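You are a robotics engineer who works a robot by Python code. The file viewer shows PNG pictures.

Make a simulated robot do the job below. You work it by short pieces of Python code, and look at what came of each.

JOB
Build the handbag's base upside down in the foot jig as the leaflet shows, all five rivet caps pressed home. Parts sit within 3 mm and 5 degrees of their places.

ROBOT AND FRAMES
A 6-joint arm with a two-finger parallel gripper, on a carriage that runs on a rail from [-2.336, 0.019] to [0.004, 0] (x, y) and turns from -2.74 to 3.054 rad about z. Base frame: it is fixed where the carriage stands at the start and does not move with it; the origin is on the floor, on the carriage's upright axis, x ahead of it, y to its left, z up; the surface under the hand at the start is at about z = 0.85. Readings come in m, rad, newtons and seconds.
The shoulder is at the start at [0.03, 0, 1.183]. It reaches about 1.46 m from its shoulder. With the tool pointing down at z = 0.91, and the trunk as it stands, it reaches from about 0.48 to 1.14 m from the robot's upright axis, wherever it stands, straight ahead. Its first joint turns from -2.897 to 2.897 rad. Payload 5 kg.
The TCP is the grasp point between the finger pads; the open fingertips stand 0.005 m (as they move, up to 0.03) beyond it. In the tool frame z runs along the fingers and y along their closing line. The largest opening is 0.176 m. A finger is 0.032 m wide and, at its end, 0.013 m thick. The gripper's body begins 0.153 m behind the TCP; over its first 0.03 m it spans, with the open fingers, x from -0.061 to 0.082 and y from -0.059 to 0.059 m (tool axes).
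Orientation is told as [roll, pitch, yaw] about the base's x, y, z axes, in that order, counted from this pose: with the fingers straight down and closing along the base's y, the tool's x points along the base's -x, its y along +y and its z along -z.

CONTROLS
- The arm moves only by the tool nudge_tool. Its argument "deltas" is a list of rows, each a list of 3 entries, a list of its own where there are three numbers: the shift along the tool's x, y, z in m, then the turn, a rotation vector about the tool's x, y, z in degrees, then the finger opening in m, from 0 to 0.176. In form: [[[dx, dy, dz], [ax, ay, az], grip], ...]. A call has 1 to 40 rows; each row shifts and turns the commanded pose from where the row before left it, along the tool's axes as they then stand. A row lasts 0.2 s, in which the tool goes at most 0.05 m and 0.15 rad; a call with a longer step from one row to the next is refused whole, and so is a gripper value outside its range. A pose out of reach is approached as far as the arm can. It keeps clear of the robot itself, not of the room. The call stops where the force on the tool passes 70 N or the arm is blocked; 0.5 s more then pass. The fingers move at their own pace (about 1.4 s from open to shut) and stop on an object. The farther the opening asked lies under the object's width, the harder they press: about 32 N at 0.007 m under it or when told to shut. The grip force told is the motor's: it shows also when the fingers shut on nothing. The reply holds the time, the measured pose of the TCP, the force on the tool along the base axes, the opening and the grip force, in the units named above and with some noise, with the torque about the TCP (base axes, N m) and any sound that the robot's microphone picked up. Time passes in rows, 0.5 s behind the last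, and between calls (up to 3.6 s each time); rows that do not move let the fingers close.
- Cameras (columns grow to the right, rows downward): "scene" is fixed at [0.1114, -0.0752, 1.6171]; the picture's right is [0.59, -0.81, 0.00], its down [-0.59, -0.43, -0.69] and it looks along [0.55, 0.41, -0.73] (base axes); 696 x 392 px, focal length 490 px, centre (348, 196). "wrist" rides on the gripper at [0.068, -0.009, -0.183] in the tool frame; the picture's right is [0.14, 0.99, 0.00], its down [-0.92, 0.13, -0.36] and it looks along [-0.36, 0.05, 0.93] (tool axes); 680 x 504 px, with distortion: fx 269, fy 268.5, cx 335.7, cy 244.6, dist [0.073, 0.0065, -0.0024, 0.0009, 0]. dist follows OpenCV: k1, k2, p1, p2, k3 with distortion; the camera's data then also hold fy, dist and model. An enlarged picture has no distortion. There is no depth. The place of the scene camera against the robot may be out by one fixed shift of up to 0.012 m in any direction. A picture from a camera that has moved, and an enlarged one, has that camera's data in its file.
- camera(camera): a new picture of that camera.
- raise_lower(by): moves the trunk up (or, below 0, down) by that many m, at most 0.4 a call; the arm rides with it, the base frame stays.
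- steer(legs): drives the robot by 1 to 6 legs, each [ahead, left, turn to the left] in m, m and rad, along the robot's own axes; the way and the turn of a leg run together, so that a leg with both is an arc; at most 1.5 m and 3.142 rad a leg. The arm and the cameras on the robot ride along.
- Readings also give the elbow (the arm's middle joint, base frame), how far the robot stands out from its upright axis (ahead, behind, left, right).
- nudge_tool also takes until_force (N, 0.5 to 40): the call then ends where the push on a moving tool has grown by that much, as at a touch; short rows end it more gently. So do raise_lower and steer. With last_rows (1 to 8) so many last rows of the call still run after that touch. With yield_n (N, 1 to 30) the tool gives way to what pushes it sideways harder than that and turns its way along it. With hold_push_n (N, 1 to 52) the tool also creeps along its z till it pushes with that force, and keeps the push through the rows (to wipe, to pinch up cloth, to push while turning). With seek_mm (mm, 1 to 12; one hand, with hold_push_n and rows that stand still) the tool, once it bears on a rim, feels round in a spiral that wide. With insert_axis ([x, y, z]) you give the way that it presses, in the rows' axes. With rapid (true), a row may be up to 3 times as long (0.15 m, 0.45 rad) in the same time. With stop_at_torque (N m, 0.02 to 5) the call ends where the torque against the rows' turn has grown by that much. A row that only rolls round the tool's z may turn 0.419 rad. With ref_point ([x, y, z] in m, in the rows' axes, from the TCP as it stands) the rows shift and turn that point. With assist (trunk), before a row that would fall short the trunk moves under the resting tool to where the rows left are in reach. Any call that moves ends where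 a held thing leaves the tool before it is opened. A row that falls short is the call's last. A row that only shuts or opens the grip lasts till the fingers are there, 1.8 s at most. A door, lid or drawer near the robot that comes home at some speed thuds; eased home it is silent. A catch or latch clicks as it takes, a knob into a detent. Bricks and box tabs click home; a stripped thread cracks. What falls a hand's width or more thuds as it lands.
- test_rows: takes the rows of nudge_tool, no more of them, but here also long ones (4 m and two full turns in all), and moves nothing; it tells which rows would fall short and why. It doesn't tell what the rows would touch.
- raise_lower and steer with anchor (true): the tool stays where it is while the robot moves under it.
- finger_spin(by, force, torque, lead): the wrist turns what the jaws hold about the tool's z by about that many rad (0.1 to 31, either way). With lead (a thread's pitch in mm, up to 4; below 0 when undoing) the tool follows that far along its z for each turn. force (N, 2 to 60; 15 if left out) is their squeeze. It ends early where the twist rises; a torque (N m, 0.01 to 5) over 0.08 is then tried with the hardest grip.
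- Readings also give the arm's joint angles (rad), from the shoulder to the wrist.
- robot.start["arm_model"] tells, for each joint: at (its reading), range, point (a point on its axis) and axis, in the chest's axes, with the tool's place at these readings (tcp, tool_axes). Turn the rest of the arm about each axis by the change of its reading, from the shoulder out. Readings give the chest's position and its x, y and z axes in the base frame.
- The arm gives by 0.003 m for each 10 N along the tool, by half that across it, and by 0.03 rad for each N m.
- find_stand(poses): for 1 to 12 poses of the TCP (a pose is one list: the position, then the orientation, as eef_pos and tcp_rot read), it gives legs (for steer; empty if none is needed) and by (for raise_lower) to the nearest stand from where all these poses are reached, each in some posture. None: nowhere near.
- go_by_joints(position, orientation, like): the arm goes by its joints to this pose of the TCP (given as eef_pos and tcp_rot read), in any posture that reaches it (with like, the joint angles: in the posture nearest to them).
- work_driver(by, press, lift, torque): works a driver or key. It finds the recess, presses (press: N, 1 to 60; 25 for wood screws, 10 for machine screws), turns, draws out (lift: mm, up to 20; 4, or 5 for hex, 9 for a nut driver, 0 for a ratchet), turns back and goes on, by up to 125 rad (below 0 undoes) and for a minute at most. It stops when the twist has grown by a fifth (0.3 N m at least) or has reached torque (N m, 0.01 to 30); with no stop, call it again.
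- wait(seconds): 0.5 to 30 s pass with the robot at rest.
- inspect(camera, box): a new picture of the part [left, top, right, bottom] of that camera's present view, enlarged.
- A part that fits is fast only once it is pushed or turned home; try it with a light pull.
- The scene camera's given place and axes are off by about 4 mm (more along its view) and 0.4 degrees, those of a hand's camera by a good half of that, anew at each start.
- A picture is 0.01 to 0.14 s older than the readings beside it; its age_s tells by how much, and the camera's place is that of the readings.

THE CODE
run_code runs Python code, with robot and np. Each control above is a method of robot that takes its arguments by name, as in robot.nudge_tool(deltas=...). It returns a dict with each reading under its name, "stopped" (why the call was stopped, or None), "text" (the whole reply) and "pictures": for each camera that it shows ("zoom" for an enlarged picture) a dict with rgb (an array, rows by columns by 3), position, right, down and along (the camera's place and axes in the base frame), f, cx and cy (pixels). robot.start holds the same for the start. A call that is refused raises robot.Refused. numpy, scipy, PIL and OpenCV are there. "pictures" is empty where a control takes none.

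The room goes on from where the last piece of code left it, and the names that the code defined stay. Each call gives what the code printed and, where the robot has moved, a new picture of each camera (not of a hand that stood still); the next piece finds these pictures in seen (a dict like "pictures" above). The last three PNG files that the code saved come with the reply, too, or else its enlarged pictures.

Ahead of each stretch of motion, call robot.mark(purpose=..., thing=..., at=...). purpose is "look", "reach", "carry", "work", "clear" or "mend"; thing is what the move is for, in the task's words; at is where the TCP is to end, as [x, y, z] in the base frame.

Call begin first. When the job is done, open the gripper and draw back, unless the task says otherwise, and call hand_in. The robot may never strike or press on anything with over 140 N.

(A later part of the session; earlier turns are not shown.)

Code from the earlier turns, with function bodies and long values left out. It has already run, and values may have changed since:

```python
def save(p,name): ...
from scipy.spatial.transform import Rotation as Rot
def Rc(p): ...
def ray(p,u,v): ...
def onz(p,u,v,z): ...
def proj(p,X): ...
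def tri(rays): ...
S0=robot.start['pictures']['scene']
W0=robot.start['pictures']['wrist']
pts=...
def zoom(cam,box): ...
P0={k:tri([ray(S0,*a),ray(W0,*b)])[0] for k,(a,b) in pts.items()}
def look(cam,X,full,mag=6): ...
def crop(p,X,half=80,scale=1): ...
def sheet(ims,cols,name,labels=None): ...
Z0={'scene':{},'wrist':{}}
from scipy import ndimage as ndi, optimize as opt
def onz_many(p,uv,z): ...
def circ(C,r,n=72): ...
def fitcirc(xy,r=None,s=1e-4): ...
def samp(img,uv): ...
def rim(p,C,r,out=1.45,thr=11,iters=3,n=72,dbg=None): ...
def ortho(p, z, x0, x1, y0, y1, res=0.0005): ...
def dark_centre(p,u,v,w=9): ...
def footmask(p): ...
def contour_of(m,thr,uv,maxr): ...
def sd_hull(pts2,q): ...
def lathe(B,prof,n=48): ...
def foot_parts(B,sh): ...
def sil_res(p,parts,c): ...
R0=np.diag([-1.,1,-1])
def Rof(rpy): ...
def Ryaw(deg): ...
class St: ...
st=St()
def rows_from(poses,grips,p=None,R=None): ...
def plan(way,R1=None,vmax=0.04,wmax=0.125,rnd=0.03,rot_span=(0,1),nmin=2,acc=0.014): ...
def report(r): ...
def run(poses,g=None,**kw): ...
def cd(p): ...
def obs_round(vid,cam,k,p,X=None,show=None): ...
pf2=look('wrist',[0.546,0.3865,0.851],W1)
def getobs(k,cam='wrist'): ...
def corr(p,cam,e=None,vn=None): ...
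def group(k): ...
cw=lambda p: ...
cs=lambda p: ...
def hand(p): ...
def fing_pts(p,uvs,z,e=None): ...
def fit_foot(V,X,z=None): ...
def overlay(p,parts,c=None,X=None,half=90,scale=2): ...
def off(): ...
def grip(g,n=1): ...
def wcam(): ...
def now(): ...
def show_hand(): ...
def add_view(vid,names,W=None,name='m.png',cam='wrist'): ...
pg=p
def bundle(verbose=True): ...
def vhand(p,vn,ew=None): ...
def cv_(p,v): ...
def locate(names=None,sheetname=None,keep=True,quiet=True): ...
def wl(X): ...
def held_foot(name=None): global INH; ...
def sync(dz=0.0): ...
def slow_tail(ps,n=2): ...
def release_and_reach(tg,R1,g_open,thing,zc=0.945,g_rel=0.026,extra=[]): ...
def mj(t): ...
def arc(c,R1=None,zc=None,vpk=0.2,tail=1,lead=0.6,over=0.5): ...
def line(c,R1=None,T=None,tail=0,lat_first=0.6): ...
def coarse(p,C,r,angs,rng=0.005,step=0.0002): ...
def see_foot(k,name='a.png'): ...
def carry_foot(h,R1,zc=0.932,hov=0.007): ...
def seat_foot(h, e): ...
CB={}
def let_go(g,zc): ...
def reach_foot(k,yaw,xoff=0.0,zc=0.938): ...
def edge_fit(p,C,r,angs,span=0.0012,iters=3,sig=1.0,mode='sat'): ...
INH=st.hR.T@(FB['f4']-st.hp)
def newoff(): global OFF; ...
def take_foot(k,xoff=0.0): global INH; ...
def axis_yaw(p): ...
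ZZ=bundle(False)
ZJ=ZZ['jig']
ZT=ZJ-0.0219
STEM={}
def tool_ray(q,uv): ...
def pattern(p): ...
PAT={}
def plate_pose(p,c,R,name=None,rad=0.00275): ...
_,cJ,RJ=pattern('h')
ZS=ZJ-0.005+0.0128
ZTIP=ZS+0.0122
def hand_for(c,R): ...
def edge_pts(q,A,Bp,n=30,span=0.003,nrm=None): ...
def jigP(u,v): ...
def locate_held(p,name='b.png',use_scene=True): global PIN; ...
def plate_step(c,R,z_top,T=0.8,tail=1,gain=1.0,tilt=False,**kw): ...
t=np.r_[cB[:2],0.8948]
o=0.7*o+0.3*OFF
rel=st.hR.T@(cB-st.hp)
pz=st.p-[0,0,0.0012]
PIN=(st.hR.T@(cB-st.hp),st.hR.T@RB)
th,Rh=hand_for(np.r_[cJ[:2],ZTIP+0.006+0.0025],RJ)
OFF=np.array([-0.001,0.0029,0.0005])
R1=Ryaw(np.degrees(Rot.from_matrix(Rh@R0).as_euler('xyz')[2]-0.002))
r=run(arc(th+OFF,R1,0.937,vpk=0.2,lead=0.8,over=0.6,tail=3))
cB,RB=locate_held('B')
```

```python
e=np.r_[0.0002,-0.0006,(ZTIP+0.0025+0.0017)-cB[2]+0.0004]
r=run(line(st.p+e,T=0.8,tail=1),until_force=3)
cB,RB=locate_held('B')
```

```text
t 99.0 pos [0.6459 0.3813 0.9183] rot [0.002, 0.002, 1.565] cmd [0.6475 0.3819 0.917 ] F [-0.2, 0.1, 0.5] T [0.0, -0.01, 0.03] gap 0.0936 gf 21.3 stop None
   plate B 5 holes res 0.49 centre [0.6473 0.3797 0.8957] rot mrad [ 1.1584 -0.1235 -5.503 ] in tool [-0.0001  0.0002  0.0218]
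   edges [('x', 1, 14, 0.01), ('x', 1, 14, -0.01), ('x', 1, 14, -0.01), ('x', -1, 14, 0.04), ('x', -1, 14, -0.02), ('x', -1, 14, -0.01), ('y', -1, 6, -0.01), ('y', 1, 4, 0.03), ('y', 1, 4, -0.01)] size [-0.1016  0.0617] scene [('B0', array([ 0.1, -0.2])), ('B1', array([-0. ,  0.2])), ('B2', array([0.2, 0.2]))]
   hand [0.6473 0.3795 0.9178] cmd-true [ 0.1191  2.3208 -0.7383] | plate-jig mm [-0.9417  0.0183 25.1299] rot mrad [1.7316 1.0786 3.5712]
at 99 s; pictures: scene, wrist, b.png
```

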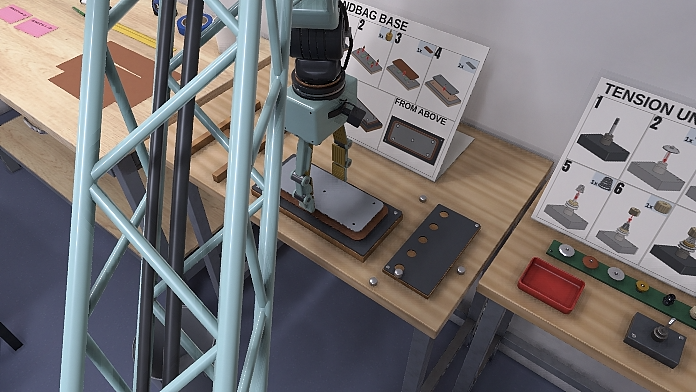

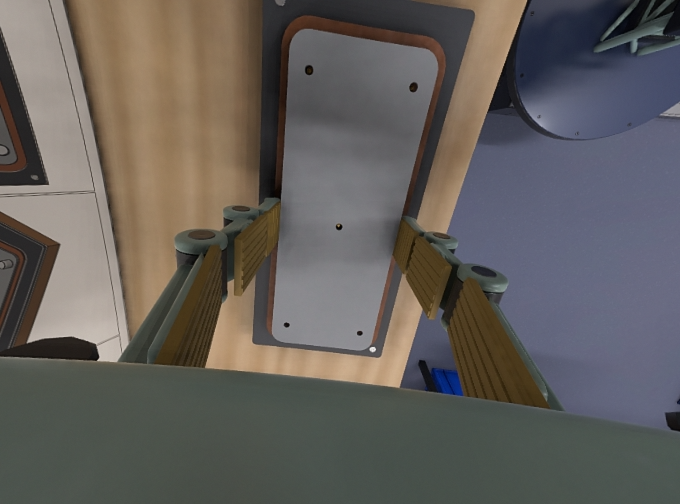

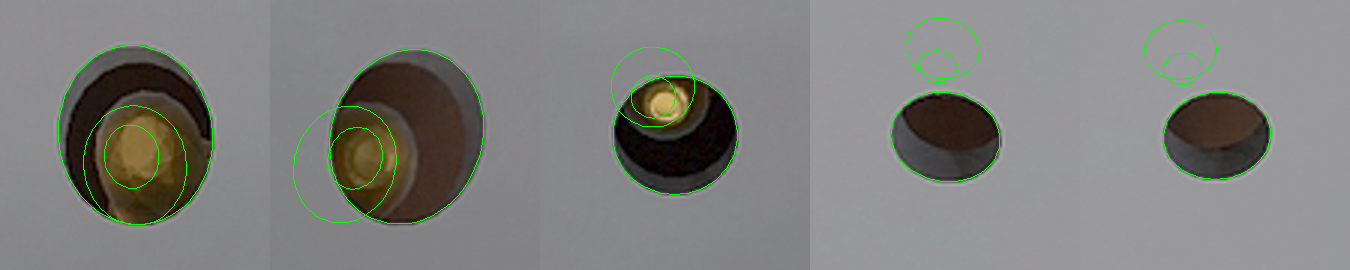

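```python
p0=st.p.copy();l=np.array([0.0003,0.0,0])
zs=[0.0008,0.002,0.0035,0.005,0.0065,0.0078]
r=run([(p0+l-[0,0,z],st.R) for z in zs],until_force=4)
if r['stopped']: st.p[:2]=(p0+l)[:2]
wcam();st.hp,st.hR=vhand(st.W,st.vn);print(st.hp)
c=st.hp+st.hR@PIN[0];R=st.hR@PIN[1];print((c-cJ)*1e3)
sheet([crop(wl(c+R@m),c+R@m,55,2.4)[0] for m in PAT['B'].values()],5,'b.png')
save(zoom('scene',[290,165,410,255]),'a.png')
```

```text
t 101.1 pos [0.6472 0.3826 0.911 ] rot [0.002, 0.003, 1.564] cmd [0.6478 0.3819 0.9092] F [1.0, -0.2, 0.2] T [-0.02, -0.05, -0.07] gap 0.0936 gf 21.4 stop stopped in row 6: the force on the tool changed by as much as was asked; the commanded pose now lies on the row's line, as far along as the tool got
    ["stopped in row 6: the force on the tool changed by as much as was asked; the commanded pose now lies on the row's line, as far along as the tool got"]
[0.6485 0.381  0.9105]
[ 0.2093  1.5013 17.8401]
at 101 s; pictures: scene, wrist, b.png, a.png
```

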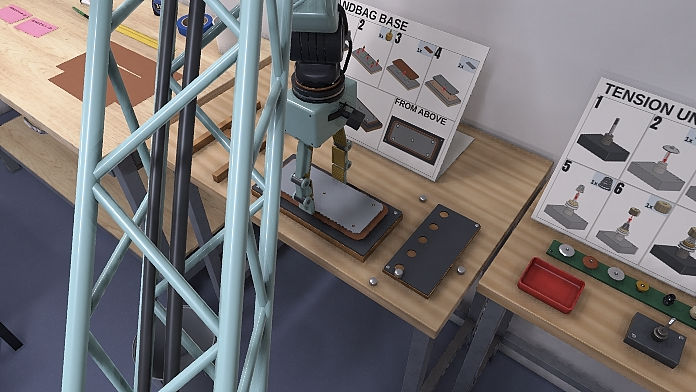

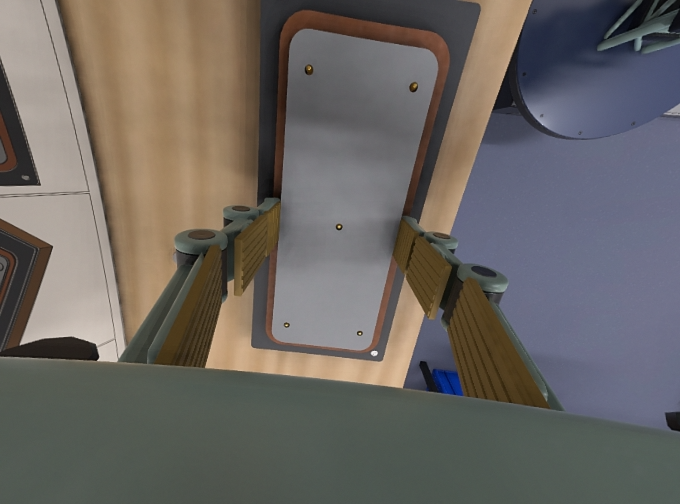

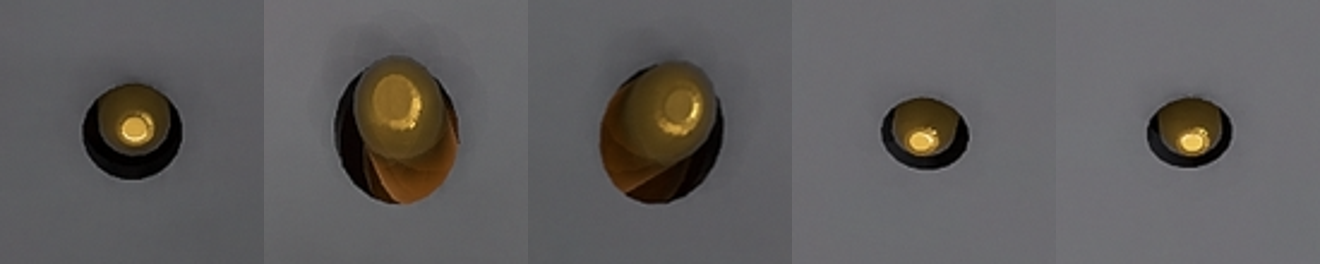

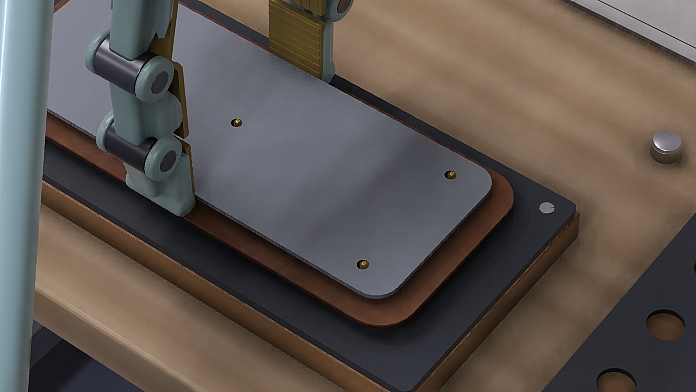

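```python
st.p[2]=0.9105;st.thing='grey board'
let_go(0.104,0.94)
wcam();st.hp,st.hR=vhand(st.W,st.vn)
S=robot.camera(camera='scene')['pictures']['scene']
save(zoom('scene',[290,165,410,255]),'a.png')
CSH=[0.0068,0.009]
def cap_parts(B,sh=None):
    R,H=CSH if sh is None else sh
    return [lathe(B,[(R,0),(R,H-0.002),(R-0.0006,H-0.0008),(R*0.6,H)])]
ims=[]
for k in ['c1','c2','c3','c4','c5']:
    X=tri([ray(cs(S0),*pts[k][0]),ray(cv_(W0,0),*pts[k][1])])[0];CB[k]=np.r_[X[:2],ZT if k!='c4' else ZZ['rack']];print(k,X)
for cam in ('scene','wrist'):
  for k in ['c1','c2','c3','c4','c5']:
    q=cs(Z0['scene'][k]) if cam=='scene' else cv_(Z0['wrist'][k],0)
    ims.append(overlay(q,cap_parts(CB[k]),half=45,scale=3))
sheet(ims,5,'b.png')
```

```text
t 101.9 pos [0.6472 0.3826 0.911 ] rot [0.002, 0.003, 1.564] cmd [0.6478 0.3819 0.9105] F [-0.4, 0.0, 0.4] T [0.04, 0.01, 0.01] gap 0.1035 gf 0.2 stop None
    ['mean force: [0.05, -0.07, 0.08]']
c1 [0.7882 0.4421 0.8545]
c2 [0.788  0.2243 0.8539]
c3 [0.671  0.0709 0.8544]
c4 [0.587  0.1601 0.8704]
c5 [0.5512 0.1884 0.8519]
at 102 s; pictures: scene, wrist, a.png, b.png
```

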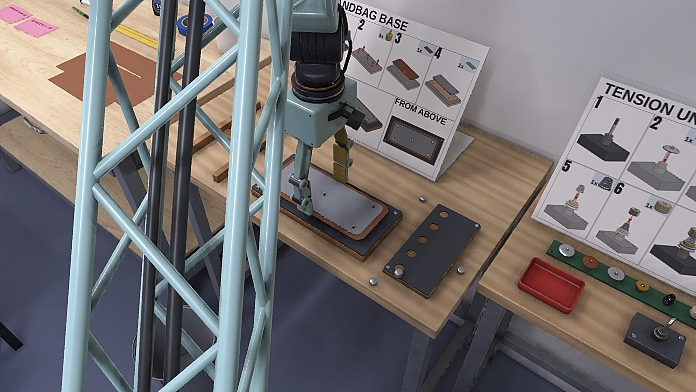

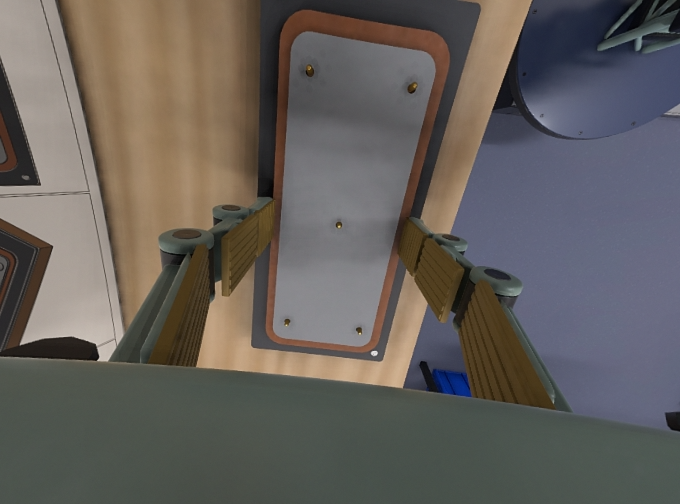

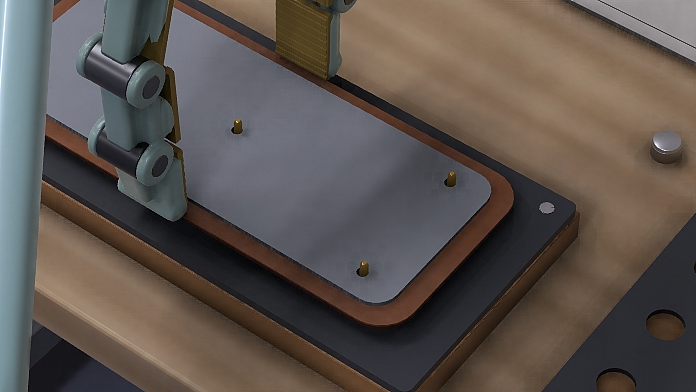

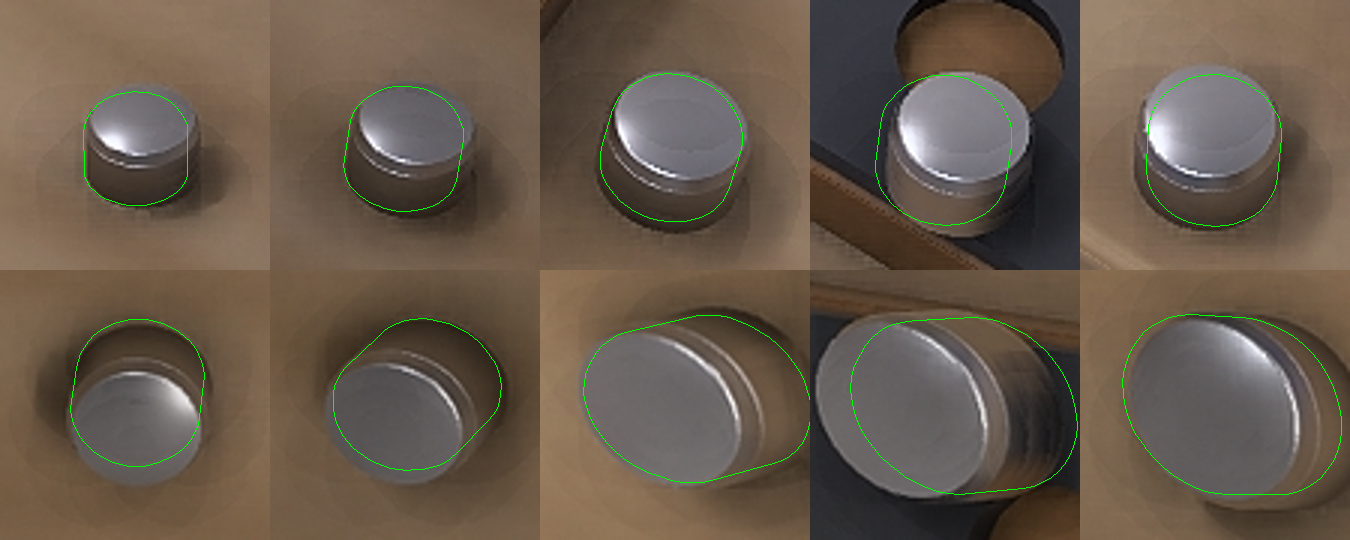

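```python
def capmask(p):
    a=ndi.gaussian_filter(p['rgb'].astype(float),(0.7,0.7,0));return (a[...,2]-a[...,0])/(a[...,0]+10)
for k in ['c1','c2','c3','c5','c4']:
    V=[]
    for q in (cs(Z0['scene'][k]),cv_(Z0['wrist'][k],0)):
        X=CB[k]+[0,0,0.010]
        if k=='c4':
            g=ndi.gaussian_filter(q['rgb'].astype(float),(0.7,0.7,0));m=(g.mean(2)>95)*1.0*(capmask(q)>-0.1);c=contour_of(m,0.5,proj(q,X),70)
        else: c=contour_of(capmask(q),-0.1,proj(q,X),70)
        V.append((q,c))
    o=opt.least_squares(lambda v:np.concatenate([sil_res(q,[circ(v[:3],v[3])],c) for q,c in V]),[*X,0.0065],loss='cauchy',f_scale=0.7,x_scale=1e-3)
    print(k,o.x[:3],'height',(o.x[2]-CB[k][2])*1e3,'r',o.x[3]*1e3,np.median(np.abs(o.fun)).round(2));CB[k][:2]=o.x[:2]
CSH=[0.0072,0.010]
def cap_parts(B,sh=None):
    R,H=CSH if sh is None else sh
    return [lathe(B,[(R,0),(R,H-0.002)]),circ(np.array(B)+[0,0,H-0.0003],0.0066)]
ims=[]
for cam in ('scene','wrist'):
  for k in ['c1','c2','c3','c4','c5']:
    q=cs(Z0['scene'][k]) if cam=='scene' else cv_(Z0['wrist'][k],0)
    ims.append(overlay(q,cap_parts(CB[k]),half=45,scale=3))
sheet(ims,5,'b.png')
ZBT=ZS+0.0055
sheet([overlay(wl(np.r_[P0[k][:2],ZTIP]),[circ(np.r_[P0[k][:2],ZTIP],0.001),circ(np.r_[P0[k][:2],ZBT],0.00275)],half=55,scale=2.4) for k in ['h0','h1','h2','h3','h4']],5,'a.png')
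```

```text
c1 [0.7901 0.4424 0.8561] height 7.171414174077628 r 6.517728258010511 0.25
c2 [0.7892 0.2238 0.8564] height 7.464175455692557 r 6.620460582303664 0.25
c3 [0.6711 0.0708 0.8565] height 7.593566882460712 r 6.707604029540169 0.46
c5 [0.5513 0.1894 0.8566] height 7.636950149286559 r 6.787769661901395 0.47
c4 [0.5873 0.1585 0.8697] height 8.965268391757931 r 6.755192074715588 0.3
at 102 s; pictures: b.png, a.png
```

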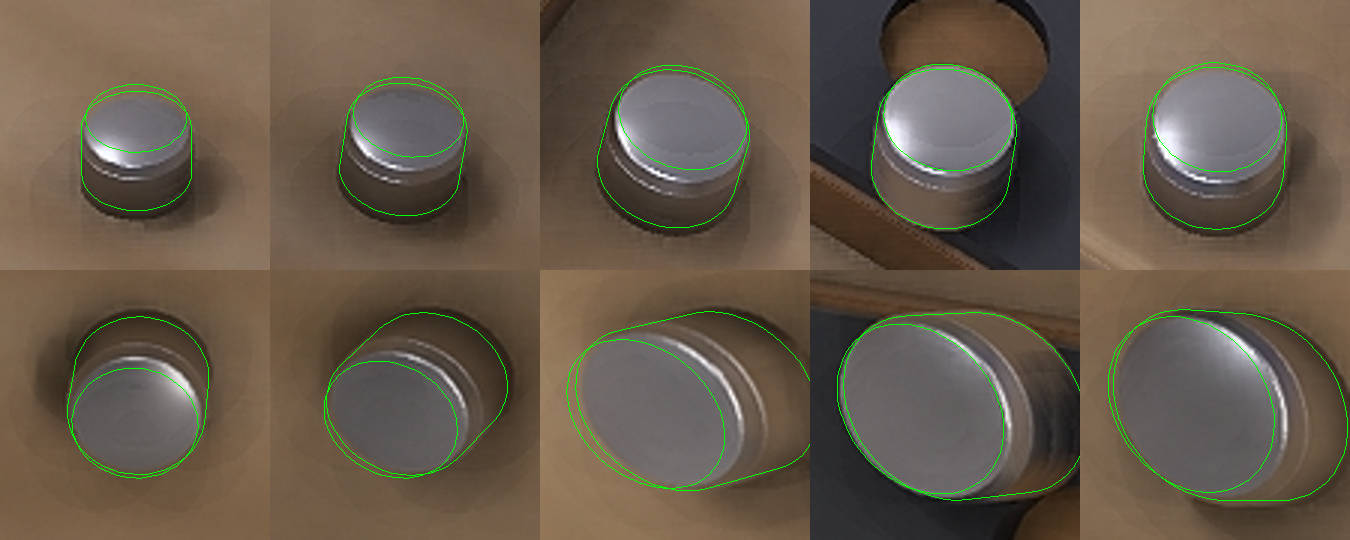

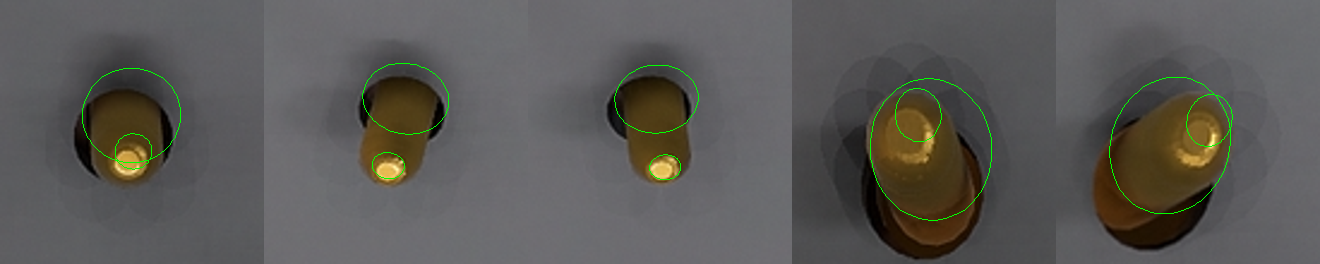

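```python
JA,JB=0.0689,0.1491;MARKS=['r0','r1','r2','r3','r4']
def hidden(q,X,hp,hR):
    "does the ray to X pass a finger or the body?"
    o=hR.T@(q['position']-hp);P=(np.atleast_2d(X)-hp)@hR;g=st.last['finger_gap']/2;out=np.zeros(len(P),bool)
    for z in np.arange(-0.15,0.031,0.004):
        p=o+(P-o)*((z-o[2])/(P[:,2]-o[2]))[:,None];f=np.clip((-0.03-z)/0.12,0,1)
        out|=(np.abs(p[:,0])<0.023)&(np.abs(p[:,1])>min(g,0.02)-0.004-(g>0.03)*0+(g-0.02)*(g>0.03)*(1-f))&(np.abs(p[:,1])<(g+0.028)*(1-f)+0.06*f)
    uv=np.atleast_2d(proj(q,X));out|=(uv[:,1]>345+0.1*uv[:,0])|(uv[:,1]<4)|(uv[:,0]<4)|(uv[:,0]>676)|((uv[:,0]<105)&(uv[:,1]>332))
    return out
def locate2(quiet=False):
    W=wcam();q0=corr(W,'wrist');hp,hR=vhand(W,np.zeros(6));E=[];M=[]
    segs=[('x',s,(a,a+0.056)) for s in (1,-1) for a in np.arange(-0.14,0.1,0.056)]+[('y',s,(a,a+0.06)) for s in (1,-1) for a in (-0.06,0.0)]
    for ax,s,(a,b) in segs:
        A,Bp=(jigP(s*JA,a),jigP(s*JA,b)) if ax=='x' else (jigP(a,s*JB),jigP(b,s*JB));nrm=RJ@np.array([s,0,0.] if ax=='x' else [0,s,0.])
        side=(q0['position']-A)@nrm
        if abs(side)<0.012: continue
        dz=np.array([0,0,-0.005 if side>0 else 0]);A=A+dz;Bp=Bp+dz
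        T=np.linspace(0,1,10);vis=~hidden(q0,A+(Bp-A)*T[:,None],hp,hR)
        if vis.sum()<3 or np.linalg.norm((A+Bp)[:2]/2-q0['position'][:2])>0.30: continue
        Xs=(A+(Bp-A)*T[:,None])[vis];raw=look('wrist',Xs.mean(0),q0,mag=3.5)
        uv=np.vstack([edge_pts(corr(raw,'wrist'),x,x,n=1,span=0.005,nrm=nrm).reshape(-1,2) for x in Xs])
        if len(uv): E.append((cd(raw),uv,nrm,JA if ax=='x' else JB,A[2],ax+('+' if s>0 else '-')))
    for k in MARKS:
        if hidden(q0,P0[k],hp,hR)[0]: continue
        raw=look('wrist',P0[k],q0);pc=corr(raw,'wrist')
        try:
            C,r,res,U=rim(pc,P0[k],0.0088,out=1.45)
            if res<0.05e-3 and abs(r/0.0088-1)<0.07 and len(U)>50: M.append((k,cd(raw),proj(pc,C)))
        except Exception: pass
    def rs(v,split=False):
        oe=[((onz_many(corr(raw,'wrist',None,v),uv,z)-cJ)@nrm-half)/0.00015 for raw,uv,nrm,half,z,n in E]
        om=[(proj(corr(raw,'wrist',None,v),P0[k])-uv)/0.3 for k,raw,uv in M]
        return (oe,om) if split else np.concatenate([v[:3]/0.0012,v[3:]/0.0012]+oe+om)
    o=opt.least_squares(rs,np.zeros(6),x_scale=1e-3,loss='soft_l1');o=opt.least_squares(rs,o.x,x_scale=1e-3,loss='cauchy',f_scale=1.5);oe,om=rs(o.x,True)
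    st.vn=o.x;st.hp,st.hR=vhand(W,st.vn);cov=np.linalg.inv(o.jac.T@o.jac)
    tp=lambda v:(lambda a:a[0]+a[1]@np.array([0,0,0.03]))(vhand(W,v));J=np.array([(tp(o.x+1e-5*e)-tp(o.x))/1e-5 for e in np.eye(6)]).T
    good={}
    for e,x in zip(E,oe): g=good.setdefault(e[5],[0,0]);g[0]+=int((np.abs(x)<2).sum());g[1]+=len(x)
    print('   loc',good,[m[0] for m in M],'hand',st.hp,'sd',np.sqrt(np.diag(J@cov@J.T))*1e3,'rpy',Rot.from_matrix(st.hR@R0).as_euler('xyz'),'cmd-true',(st.p-st.hp)*1e3,'given-true',(hand(W)[0]-st.hp)*1e3)
locate2()
def see_stem(k):
    X=np.r_[STEM[k][:2],ZTIP];q=wl(X)
    C=coarse(q,X,0.00085,np.radians(np.arange(0,360,12)),rng=0.0015,step=0.00005);return C,q
S=robot.camera(camera='scene')['pictures']['scene'];ims=[];ims2=[]
for k in ['h0','h1','h2','h3','h4']:
    STEM[k]=np.r_[P0[k][:2],ZTIP];C,q=see_stem(k);print(k,(C-P0[k])*1e3);STEM[k]=C
    ims.append(overlay(q,[circ(C,0.00085),circ(C-[0,0,0.002],0.0019)],half=40,scale=3.3))
    q=cs(look('scene',C,cs(S)));ims2.append(overlay(q,[circ(C,0.00085),circ(C-[0,0,0.002],0.0019)],half=20,scale=6.6))
sheet(ims+ims2,5,'a.png')
for p_,uvs in ((pf2,[(239,199),(512,238)]),(pg,[(318,121),(432,140)])):
    print([np.round(fing_pts(p_,uvs,z)[:,:2].ravel(),4) for z in (0.027,0.030)])
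```

```text
loc {'x+': [18, 18], 'x-': [35, 35], 'y+': [18, 18]} [] hand [0.6476 0.3808 0.9115] sd [0.0483 0.2917 0.1281] rpy [0.0006 0.0026 1.5649] cmd-true [ 0.1759  1.0589 -0.976 ] given-true [ 1.0707  0.3194 -1.205 ]
h0 [-0.8     0.7    20.0015]
h1 [-0.9     0.9    19.9969]
h2 [-1.      0.65   19.9999]
h3 [-0.8     0.55   20.0007]
h4 [-0.8    0.55  20.001]
[array([ 0.0146, -0.018 ,  0.0144,  0.0183]), array([ 0.0139, -0.0181,  0.0137,  0.0188])]
[array([ 0.0144, -0.0075,  0.014 ,  0.0077]), array([ 0.0137, -0.0075,  0.0133,  0.008 ])]
at 102 s; pictures: a.png
```

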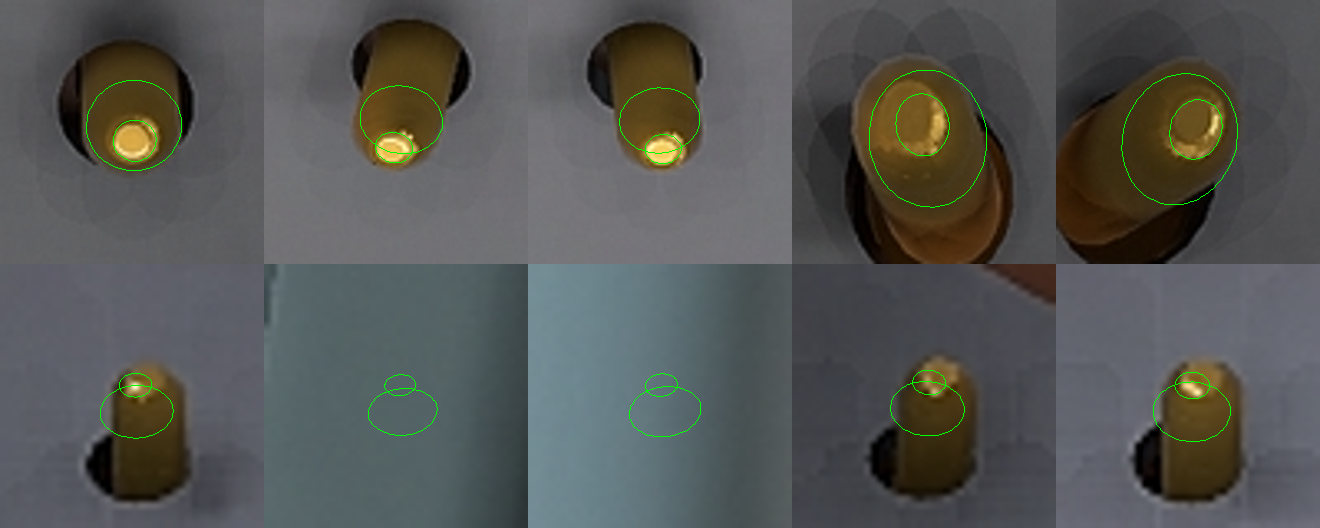

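```python
q=cs(look('scene',P0['scr2'],cs(S)));C,r_,res,U=rim(q,P0['scr2'],0.0035,out=2.0,thr=35);print('scr2 moved',(C-P0['scr2'])*1e3)
for k in ['r1','r3']:
    q=cs(look('scene',P0[k],cs(S)));C,r_,res,U=rim(q,P0[k],0.0088);print(k,(C-P0[k])*1e3)
def stem_part(T): return [lathe(T,[(0.0009,0),(0.0016,-0.0008),(0.00195,-0.002),(0.00195,-0.0065)],32)]
def stem_contour(q,T):
    a=ndi.gaussian_filter(q['rgb'].astype(float),(0.6,0.6,0));m=(a[...,1]-a[...,2])/(a[...,1]+20)
    c=contour_of(m,0.17,proj(q,T-[0,0,0.001]),70)
    base=proj(q,T-[0,0,0.0067]);tip=proj(q,T);ax=tip-base;L=np.linalg.norm(ax);px=np.linalg.norm(proj(q,T+[0.001,0,0])-tip)
    return c[(c-base)@ax/L>max(0.35*L,L-1.2*px) if L<2.5*px else (c-base)@ax/L>0.45*L]
ims=[]
for k in ['h0','h3','h4','h1','h2']:
    T=STEM[k];V=[(q,stem_contour(q,T)) for q in ([wl(T)]+([cs(look('scene',T,cs(S)))] if k in('h0','h3','h4') else []))]
    o=opt.least_squares(lambda v:np.concatenate([sil_res(q,stem_part(v),c) for q,c in V]+[[(v[2]-ZTIP-0.0004)/(0.005 if len(V)>1 else 1e-5)]]),T,loss='cauchy',f_scale=0.7,x_scale=1e-3)
    print(k,(o.x-P0[k])*1e3,np.median(np.abs(o.fun)).round(2));STEM[k]=o.x
    for q,c in V: ims.append(overlay(q,stem_part(o.x),c,half=40 if q['f']<2000 else 20,scale=3.3 if q['f']<2000 else 6.6))
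sheet(ims,4,'a.png')
```

```text
scr2 moved [-0.0001 -0.0092  0.    ]
r1 [0.0112 0.0366 0.    ]
r3 [-0.0233 -0.0651  0.    ]
h0 [-0.6136  0.3843 20.7265] 0.25
h3 [-0.3427  0.4202 20.1769] 0.35
h4 [-0.5096  0.3499 20.4541] 0.22
h1 [-0.7357  0.7872 20.3969] 0.15
h2 [-0.8645  0.5719 20.3998] 0.19
at 102 s; pictures: a.png
```

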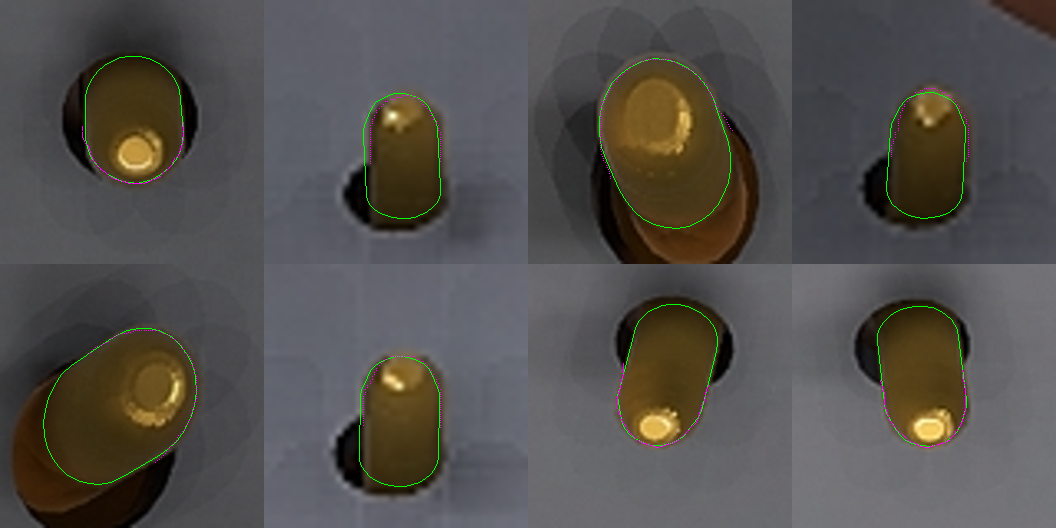

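```python
ZTIP=ZJ+0.0204;ZBT=ZJ+0.0133;CH=0.009
for k in STEM: STEM[k][2]=ZTIP
for k in CB: CB[k][2]=(0.8566 if k!='c4' else 0.8697)-CH
def cap_parts(B): return [lathe(B,[(0.00725,0),(0.00725,CH-0.002)]),circ(np.array(B)+[0,0,CH],0.0066)]
def see_cap(k,name='a.png',B=None):
    B=CB[k] if B is None else B;X=B+[0,0,CH];q=wl(X)
    C=coarse(q,X,0.0066,np.radians(np.arange(0,360,6)),rng=0.003)
    if k=='c4':
        a0=np.arctan2(*(X-q['position'])[1::-1]);C,res,c=edge_fit(q,C,0.0067,a0+np.radians(np.arange(-70,71,4)),span=0.0008,mode='grad');res*=1e3*7;rr=0.0067
    else:
        c=contour_of(capmask(q),-0.1,proj(q,C),90)
        o=opt.least_squares(lambda v:sil_res(q,[circ([v[0],v[1],X[2]],v[2])],c),[*C[:2],0.0066],loss='cauchy',f_scale=0.7,x_scale=1e-3);C=np.r_[o.x[:2],X[2]];res=np.median(np.abs(o.fun));rr=o.x[2]
    Bn=C-[0,0,CH];print('   cap',k,Bn,'moved mm',(Bn-B)*1e3,'r',round(rr*1e3,2),'res px',round(res,2),'in tool',st.hR.T@(Bn-st.hp))
    overlay(q,cap_parts(Bn),c,half=100,scale=2.2).save(name);return Bn,res
def reach_cap(k,yaw,xoff=0.0,zc=0.94,g0=None,nhold=4):
    R1=Ryaw(yaw);st.thing='rivet cap';t=np.r_[(CB[k]-R1@np.array([xoff,0,0]))[:2],CB[k][2]+0.033+0.022]
    robot.mark(purpose='reach',thing='rivet cap',at=[float(x) for x in t-[0,0,0.022]])
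    ps=arc(t+OFF,R1,zc,vpk=0.235,lead=0.7,over=0.7,tail=1)
    r=run(ps,[st.g]*nhold+[0.026]*(len(ps)-nhold));assert not r['stopped'];locate2()
OFF=np.array([0.0,0.002,0.0])
reach_cap('c1',90,zc=0.938)
B,res=see_cap('c1')
```

```text
t 104.3 pos [0.7893 0.4452 0.9023] rot [-0.001, 0.005, 1.573] cmd [0.7901 0.4444 0.9026] F [0.3, -0.3, -0.1] T [-0.05, 0.01, -0.02] gap 0.0259 gf 0.1 stop None
   loc {'x+': [25, 25], 'x-': [30, 30]} [] hand [0.7905 0.4442 0.9032] sd [0.1347 1.3063 0.4056] rpy [0.0018 0.0065 1.5756] cmd-true [-0.3734  0.2375 -0.5778] given-true [ 0.115   0.0732 -0.9849]
   cap c1 [0.7894 0.4418 0.8476] moved mm [-0.6773 -0.5968  0.    ] r 6.53 res px 1.61 in tool [0.002  0.001  0.0556]
at 104 s; pictures: scene, wrist, a.png
```

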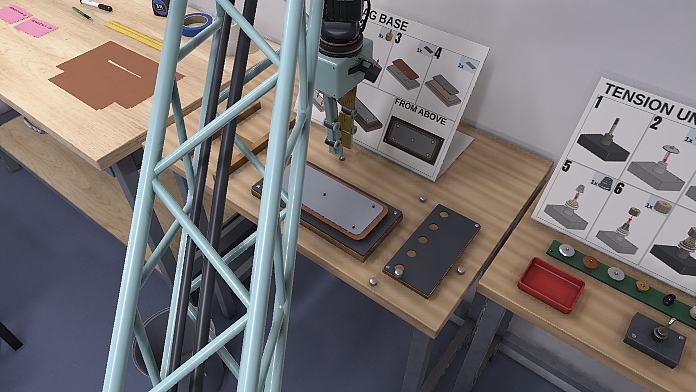

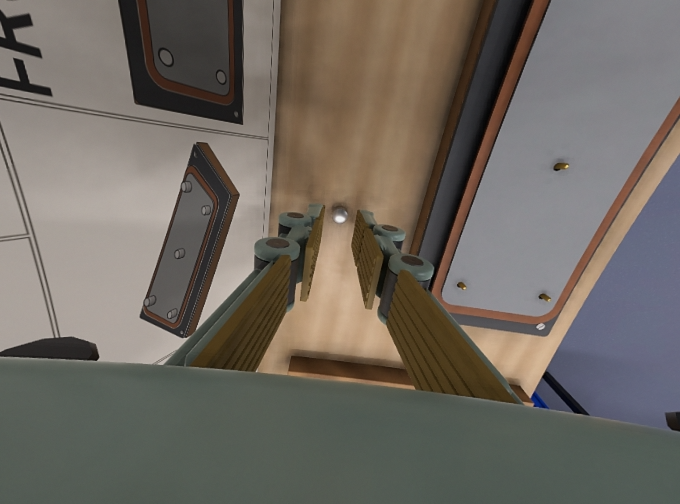

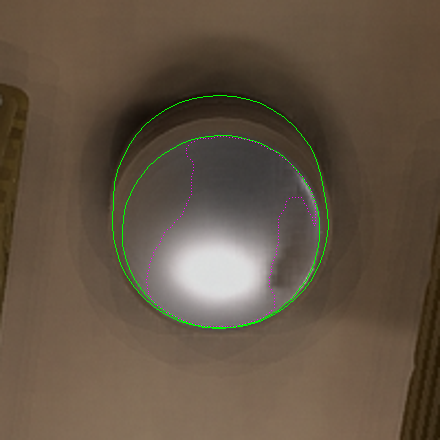

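```python
def see_cap(k,name='a.png',B=None,rng=0.003):
    B=CB[k] if B is None else B;X=B+[0,0,CH];q=wl(X);a0=np.arctan2(*(X-q['position'])[1::-1])
    A=a0+np.radians(np.r_[np.arange(-64,65,4),np.arange(135,226,4)])
    C=coarse(q,X,0.0066,A,rng=rng)
    img=ndi.gaussian_filter(q['rgb'].astype(float),(0.8,0.8,0));rs=0.0066+np.linspace(-0.0007,0.0007,57)
    Xs=C+np.stack([rs[None]*np.cos(A)[:,None],rs[None]*np.sin(A)[:,None],0*rs[None]*A[:,None]],-1);col=samp(img,proj(q,Xs.reshape(-1,3)).reshape(len(A),-1,2))
    g=np.gradient((col[...,0]-col[...,2])/(col[...,0]+15),axis=1) if k!='c4' or st.g<0.01 and False else np.linalg.norm(np.gradient(col,axis=1),axis=2)
    E=Xs[np.arange(len(A)),g[:,2:-2].argmax(1)+2]
    o=opt.least_squares(lambda v:np.r_[np.linalg.norm(E[:,:2]-v[:2],axis=1)-v[2],(v[2]-0.0066)*2],[*C[:2],0.0066],loss='cauchy',f_scale=1e-4,x_scale=1e-3)
    Bn=np.r_[o.x[:2],B[2]];res=np.median(np.abs(o.fun))*1e3
    print('   cap',k,Bn,'moved mm',(Bn-B)*1e3,'r',round(o.x[2]*1e3,2),'res mm',round(res,3),'in tool',st.hR.T@(Bn-st.hp))
    overlay(q,cap_parts(Bn),proj(q,E),half=100,scale=2.2).save(name);return Bn,res
def take_cap(k,xoff=0.0):
    global INH
    B,res=see_cap(k);assert res<0.15
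    t=np.r_[(B-st.R@np.array([xoff,0,0]))[:2],B[2]+0.033]
    o=0.7*(st.p-st.hp)+0.3*OFF;o[2]=0.5*(st.p-st.hp)[2]
    r=run(line(t+o),until_force=6)
    if r['stopped']: st.p=np.r_[(t+o)[:2],st.p[2]+0.0008]
    locate2();rel=st.hR.T@(B-st.hp);print('   cap in tool',rel);assert abs(rel[1])<0.0035
    dz=0.033-rel[2];dz=dz*0.8 if abs(dz)>0.0006 else 0
    if dz: r=run([(st.p+[0,0,dz],st.R)]*2,[st.g,0.007])
    else: r=grip(0.007)
    locate2();INH=st.hR.T@(B-st.hp);INH[1]=0
    B,res=see_cap(k,'b.png',st.hp+st.hR@INH,rng=0.002);INH=st.hR.T@(B-st.hp);INH[1]*=0.3;print('   INH',INH)
    assert 0.013<r['finger_gap']<0.0165
take_cap('c1')
```

```text
cap c1 [0.7899 0.4404 0.8476] moved mm [-0.1979 -2.0835  0.    ] r 6.45 res mm 0.165 in tool [0.0035 0.0005 0.0556]
Traceback (most recent call last):
  File "code69", line 28, in <module>
    take_cap('c1')
    ~~~~~~~~^^^^^^
  File "code69", line 16, in take_cap
    B,res=see_cap(k);assert res<0.15
                            ^^^^^^^^
AssertionError
at 104 s; pictures: a.png
```

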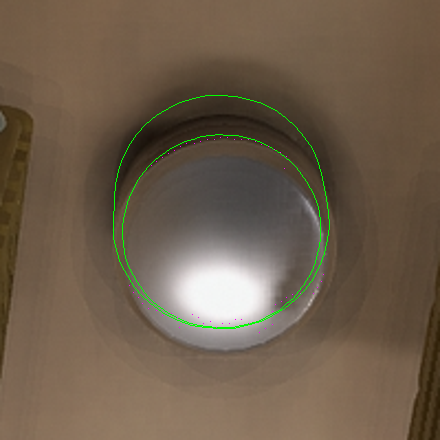

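```python
def see_cap(k,name='a.png',B=None,rng=0.003,chan=None):
    B=CB[k] if B is None else B;X=B+[0,0,CH];q=wl(X);a0=np.arctan2(*(X-q['position'])[1::-1])
    A=a0+np.radians(np.r_[np.arange(-56,57,4),np.arange(148,213,4)]);u=np.c_[np.cos(A),np.sin(A)]
    a=ndi.gaussian_filter(q['rgb'].astype(float),(0.8,0.8,0))
    ch=(a[...,0]-a[...,2])/(a[...,0]+15) if chan is None else chan(a)
    def val(XY):
        uv=proj(q,np.c_[XY.reshape(-1,2),np.full(XY.size//2,X[2])]);return ndi.map_coordinates(ch,[uv[:,1],uv[:,0]],order=1,mode='nearest').reshape(XY.shape[:-1])
    g=np.arange(-rng,rng+1e-9,0.00015);D=np.stack(np.meshgrid(g,g,indexing='ij'),-1).reshape(-1,2)
    s=(val(X[:2]+D[:,None]+0.0069*u)-val(X[:2]+D[:,None]+0.0063*u)).mean(1);C=X[:2]+D[s.argmax()]
    rs=0.0066+np.linspace(-0.0007,0.0007,57);Xs=C+rs[None,:,None]*u[:,None];gr=np.gradient(val(Xs),axis=1)
    E=Xs[np.arange(len(A)),gr[:,2:-2].argmax(1)+2]
    o=opt.least_squares(lambda v:np.r_[np.linalg.norm(E-v[:2],axis=1)-v[2],(v[2]-0.0066)*2],[*C,0.0066],loss='cauchy',f_scale=1e-4,x_scale=1e-3)
    Bn=np.r_[o.x[:2],B[2]];res=np.median(np.abs(o.fun))*1e3
    print('   cap',k,Bn,'moved mm',(Bn-B)*1e3,'r',round(o.x[2]*1e3,2),'res mm',round(res,3),'in tool',st.hR.T@(Bn-st.hp))
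    overlay(q,cap_parts(Bn),proj(q,np.c_[E,np.full(len(E),X[2])]),half=100,scale=2.2).save(name);return Bn,res
take_cap('c1')
```

```text
cap c1 [0.7895 0.4418 0.8476] moved mm [-0.5851 -0.5955  0.    ] r 6.74 res mm 0.032 in tool [0.002  0.0009 0.0556]
t 105.7 pos [0.7883 0.444  0.8786] rot [0.0, 0.005, 1.573] cmd [0.7892 0.4426 0.8803] F [0.2, -0.8, -1.8] T [0.02, 0.02, -0.02] gap 0.0259 gf 0.1 stop None
   loc {'x+': [24, 25], 'x-': [3, 4]} [] hand [0.789  0.4416 0.8795] sd [0.1924 1.3186 0.422 ] rpy [-0.0019 -0.0005  1.5747] cmd-true [0.2264 0.9855 0.7662] given-true [ 1.2138 -0.9524  0.1136]
   cap in tool [-0.0002 -0.0004  0.0319]
t 106.6 pos [0.7878 0.442  0.8809] rot [0.0, 0.005, 1.573] cmd [0.7892 0.4426 0.8812] F [-0.2, -0.3, -0.6] T [0.02, 0.01, 0.01] gap 0.0149 gf 19.8 stop None
   loc {'x+': [25, 25], 'x-': [11, 13]} [] hand [0.7881 0.4428 0.88  ] sd [0.1504 1.2713 0.3683] rpy [-0.0025  0.0043  1.5755] cmd-true [ 1.1694 -0.2077  1.1955] given-true [1.5245 0.0008 0.6176]
   cap c1 [0.788  0.4431 0.8476] moved mm [-0.1583  1.2681  0.    ] r 6.67 res mm 0.033 in tool [-0.0004  0.0002  0.0324]
   INH [-0.0004  0.      0.0324]
at 107 s; pictures: scene, wrist, a.png, b.png
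```

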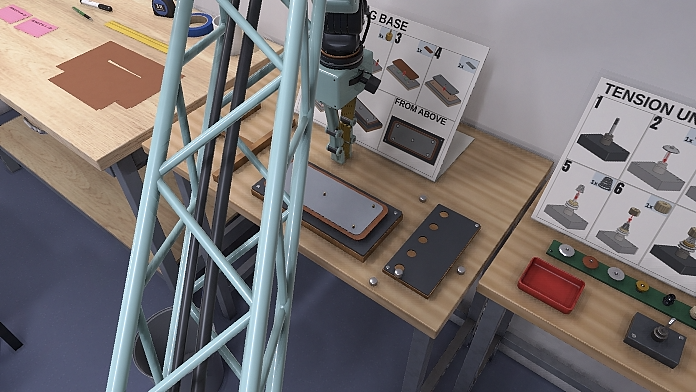

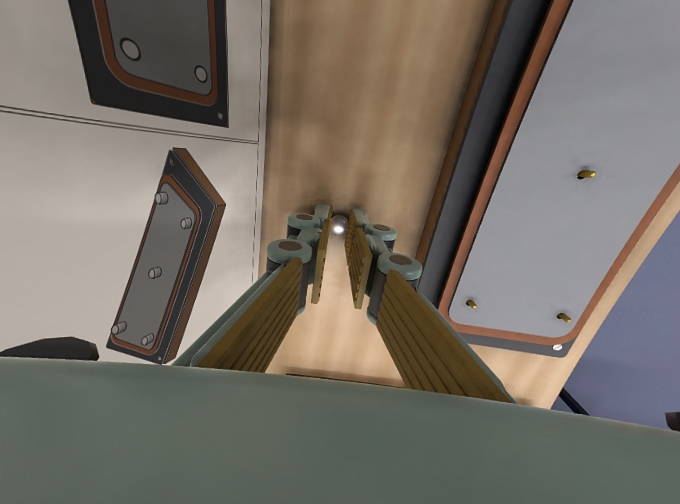

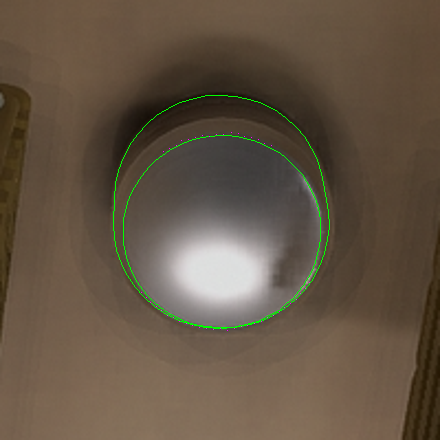

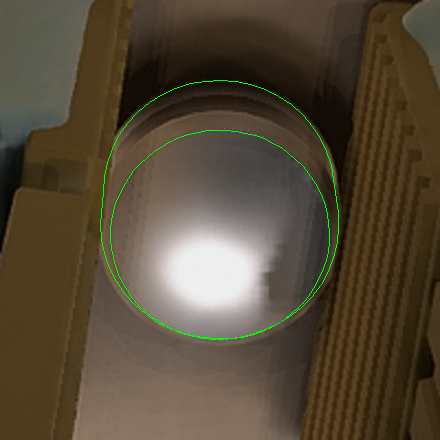

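```python
def cap_err(h,name='a.png'):
    B=st.hp+st.hR@INH;e=STEM[h]-B;print('   cap bottom',B,'to stem tip mm',e*1e3,'above board',round((B[2]-ZBT)*1e3,2))
    q=wl(B+[0,0,CH]);overlay(q,cap_parts(B)+[circ(np.r_[STEM[h][:2],ZBT],0.00275)],half=100,scale=2.6).save(name);return e
def carry_cap(h,R1=None,zc=0.94,hov=0.005):
    R1=st.R if R1 is None else R1;tg=STEM[h]+[0,0,hov]-R1@INH
    robot.mark(purpose='carry',thing='rivet cap',at=[float(x) for x in tg-[0,0,hov+0.007]])
    r=run(arc(tg+OFF,R1,zc,lead=0.8,over=0.7,tail=2),0.0);assert not r['stopped']
    locate2();return cap_err(h)
OFF=np.array([0.0,0.0018,0.0003])
e=carry_cap('h1')
save(cs(look('scene',STEM['h1']+[0,0,0.005],cs(S))),'b.png')
```

```text
t 109.4 pos [0.6809 0.4811 0.9289] rot [0.0, 0.005, 1.573] cmd [0.6823 0.4815 0.9289] F [0.1, -0.8, -0.5] T [0.01, 0.03, -0.02] gap 0.0149 gf 19.9 stop None
    ['mean force: [-0.05, -0.21, 0.01]']
   loc {'x+': [22, 22], 'x-': [33, 33]} [] hand [0.6824 0.4792 0.9297] sd [0.0739 1.2475 0.1452] rpy [-0.0025  0.0034  1.5737] cmd-true [-0.0715  2.2767 -0.8445] given-true [ 0.3918 -0.0929  0.5103]
   cap bottom [0.6824 0.4795 0.8974] to stem tip mm [-0.1511  0.5855 -6.1433] above board 13.24
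at 109 s; pictures: scene, wrist, a.png, b.png
```

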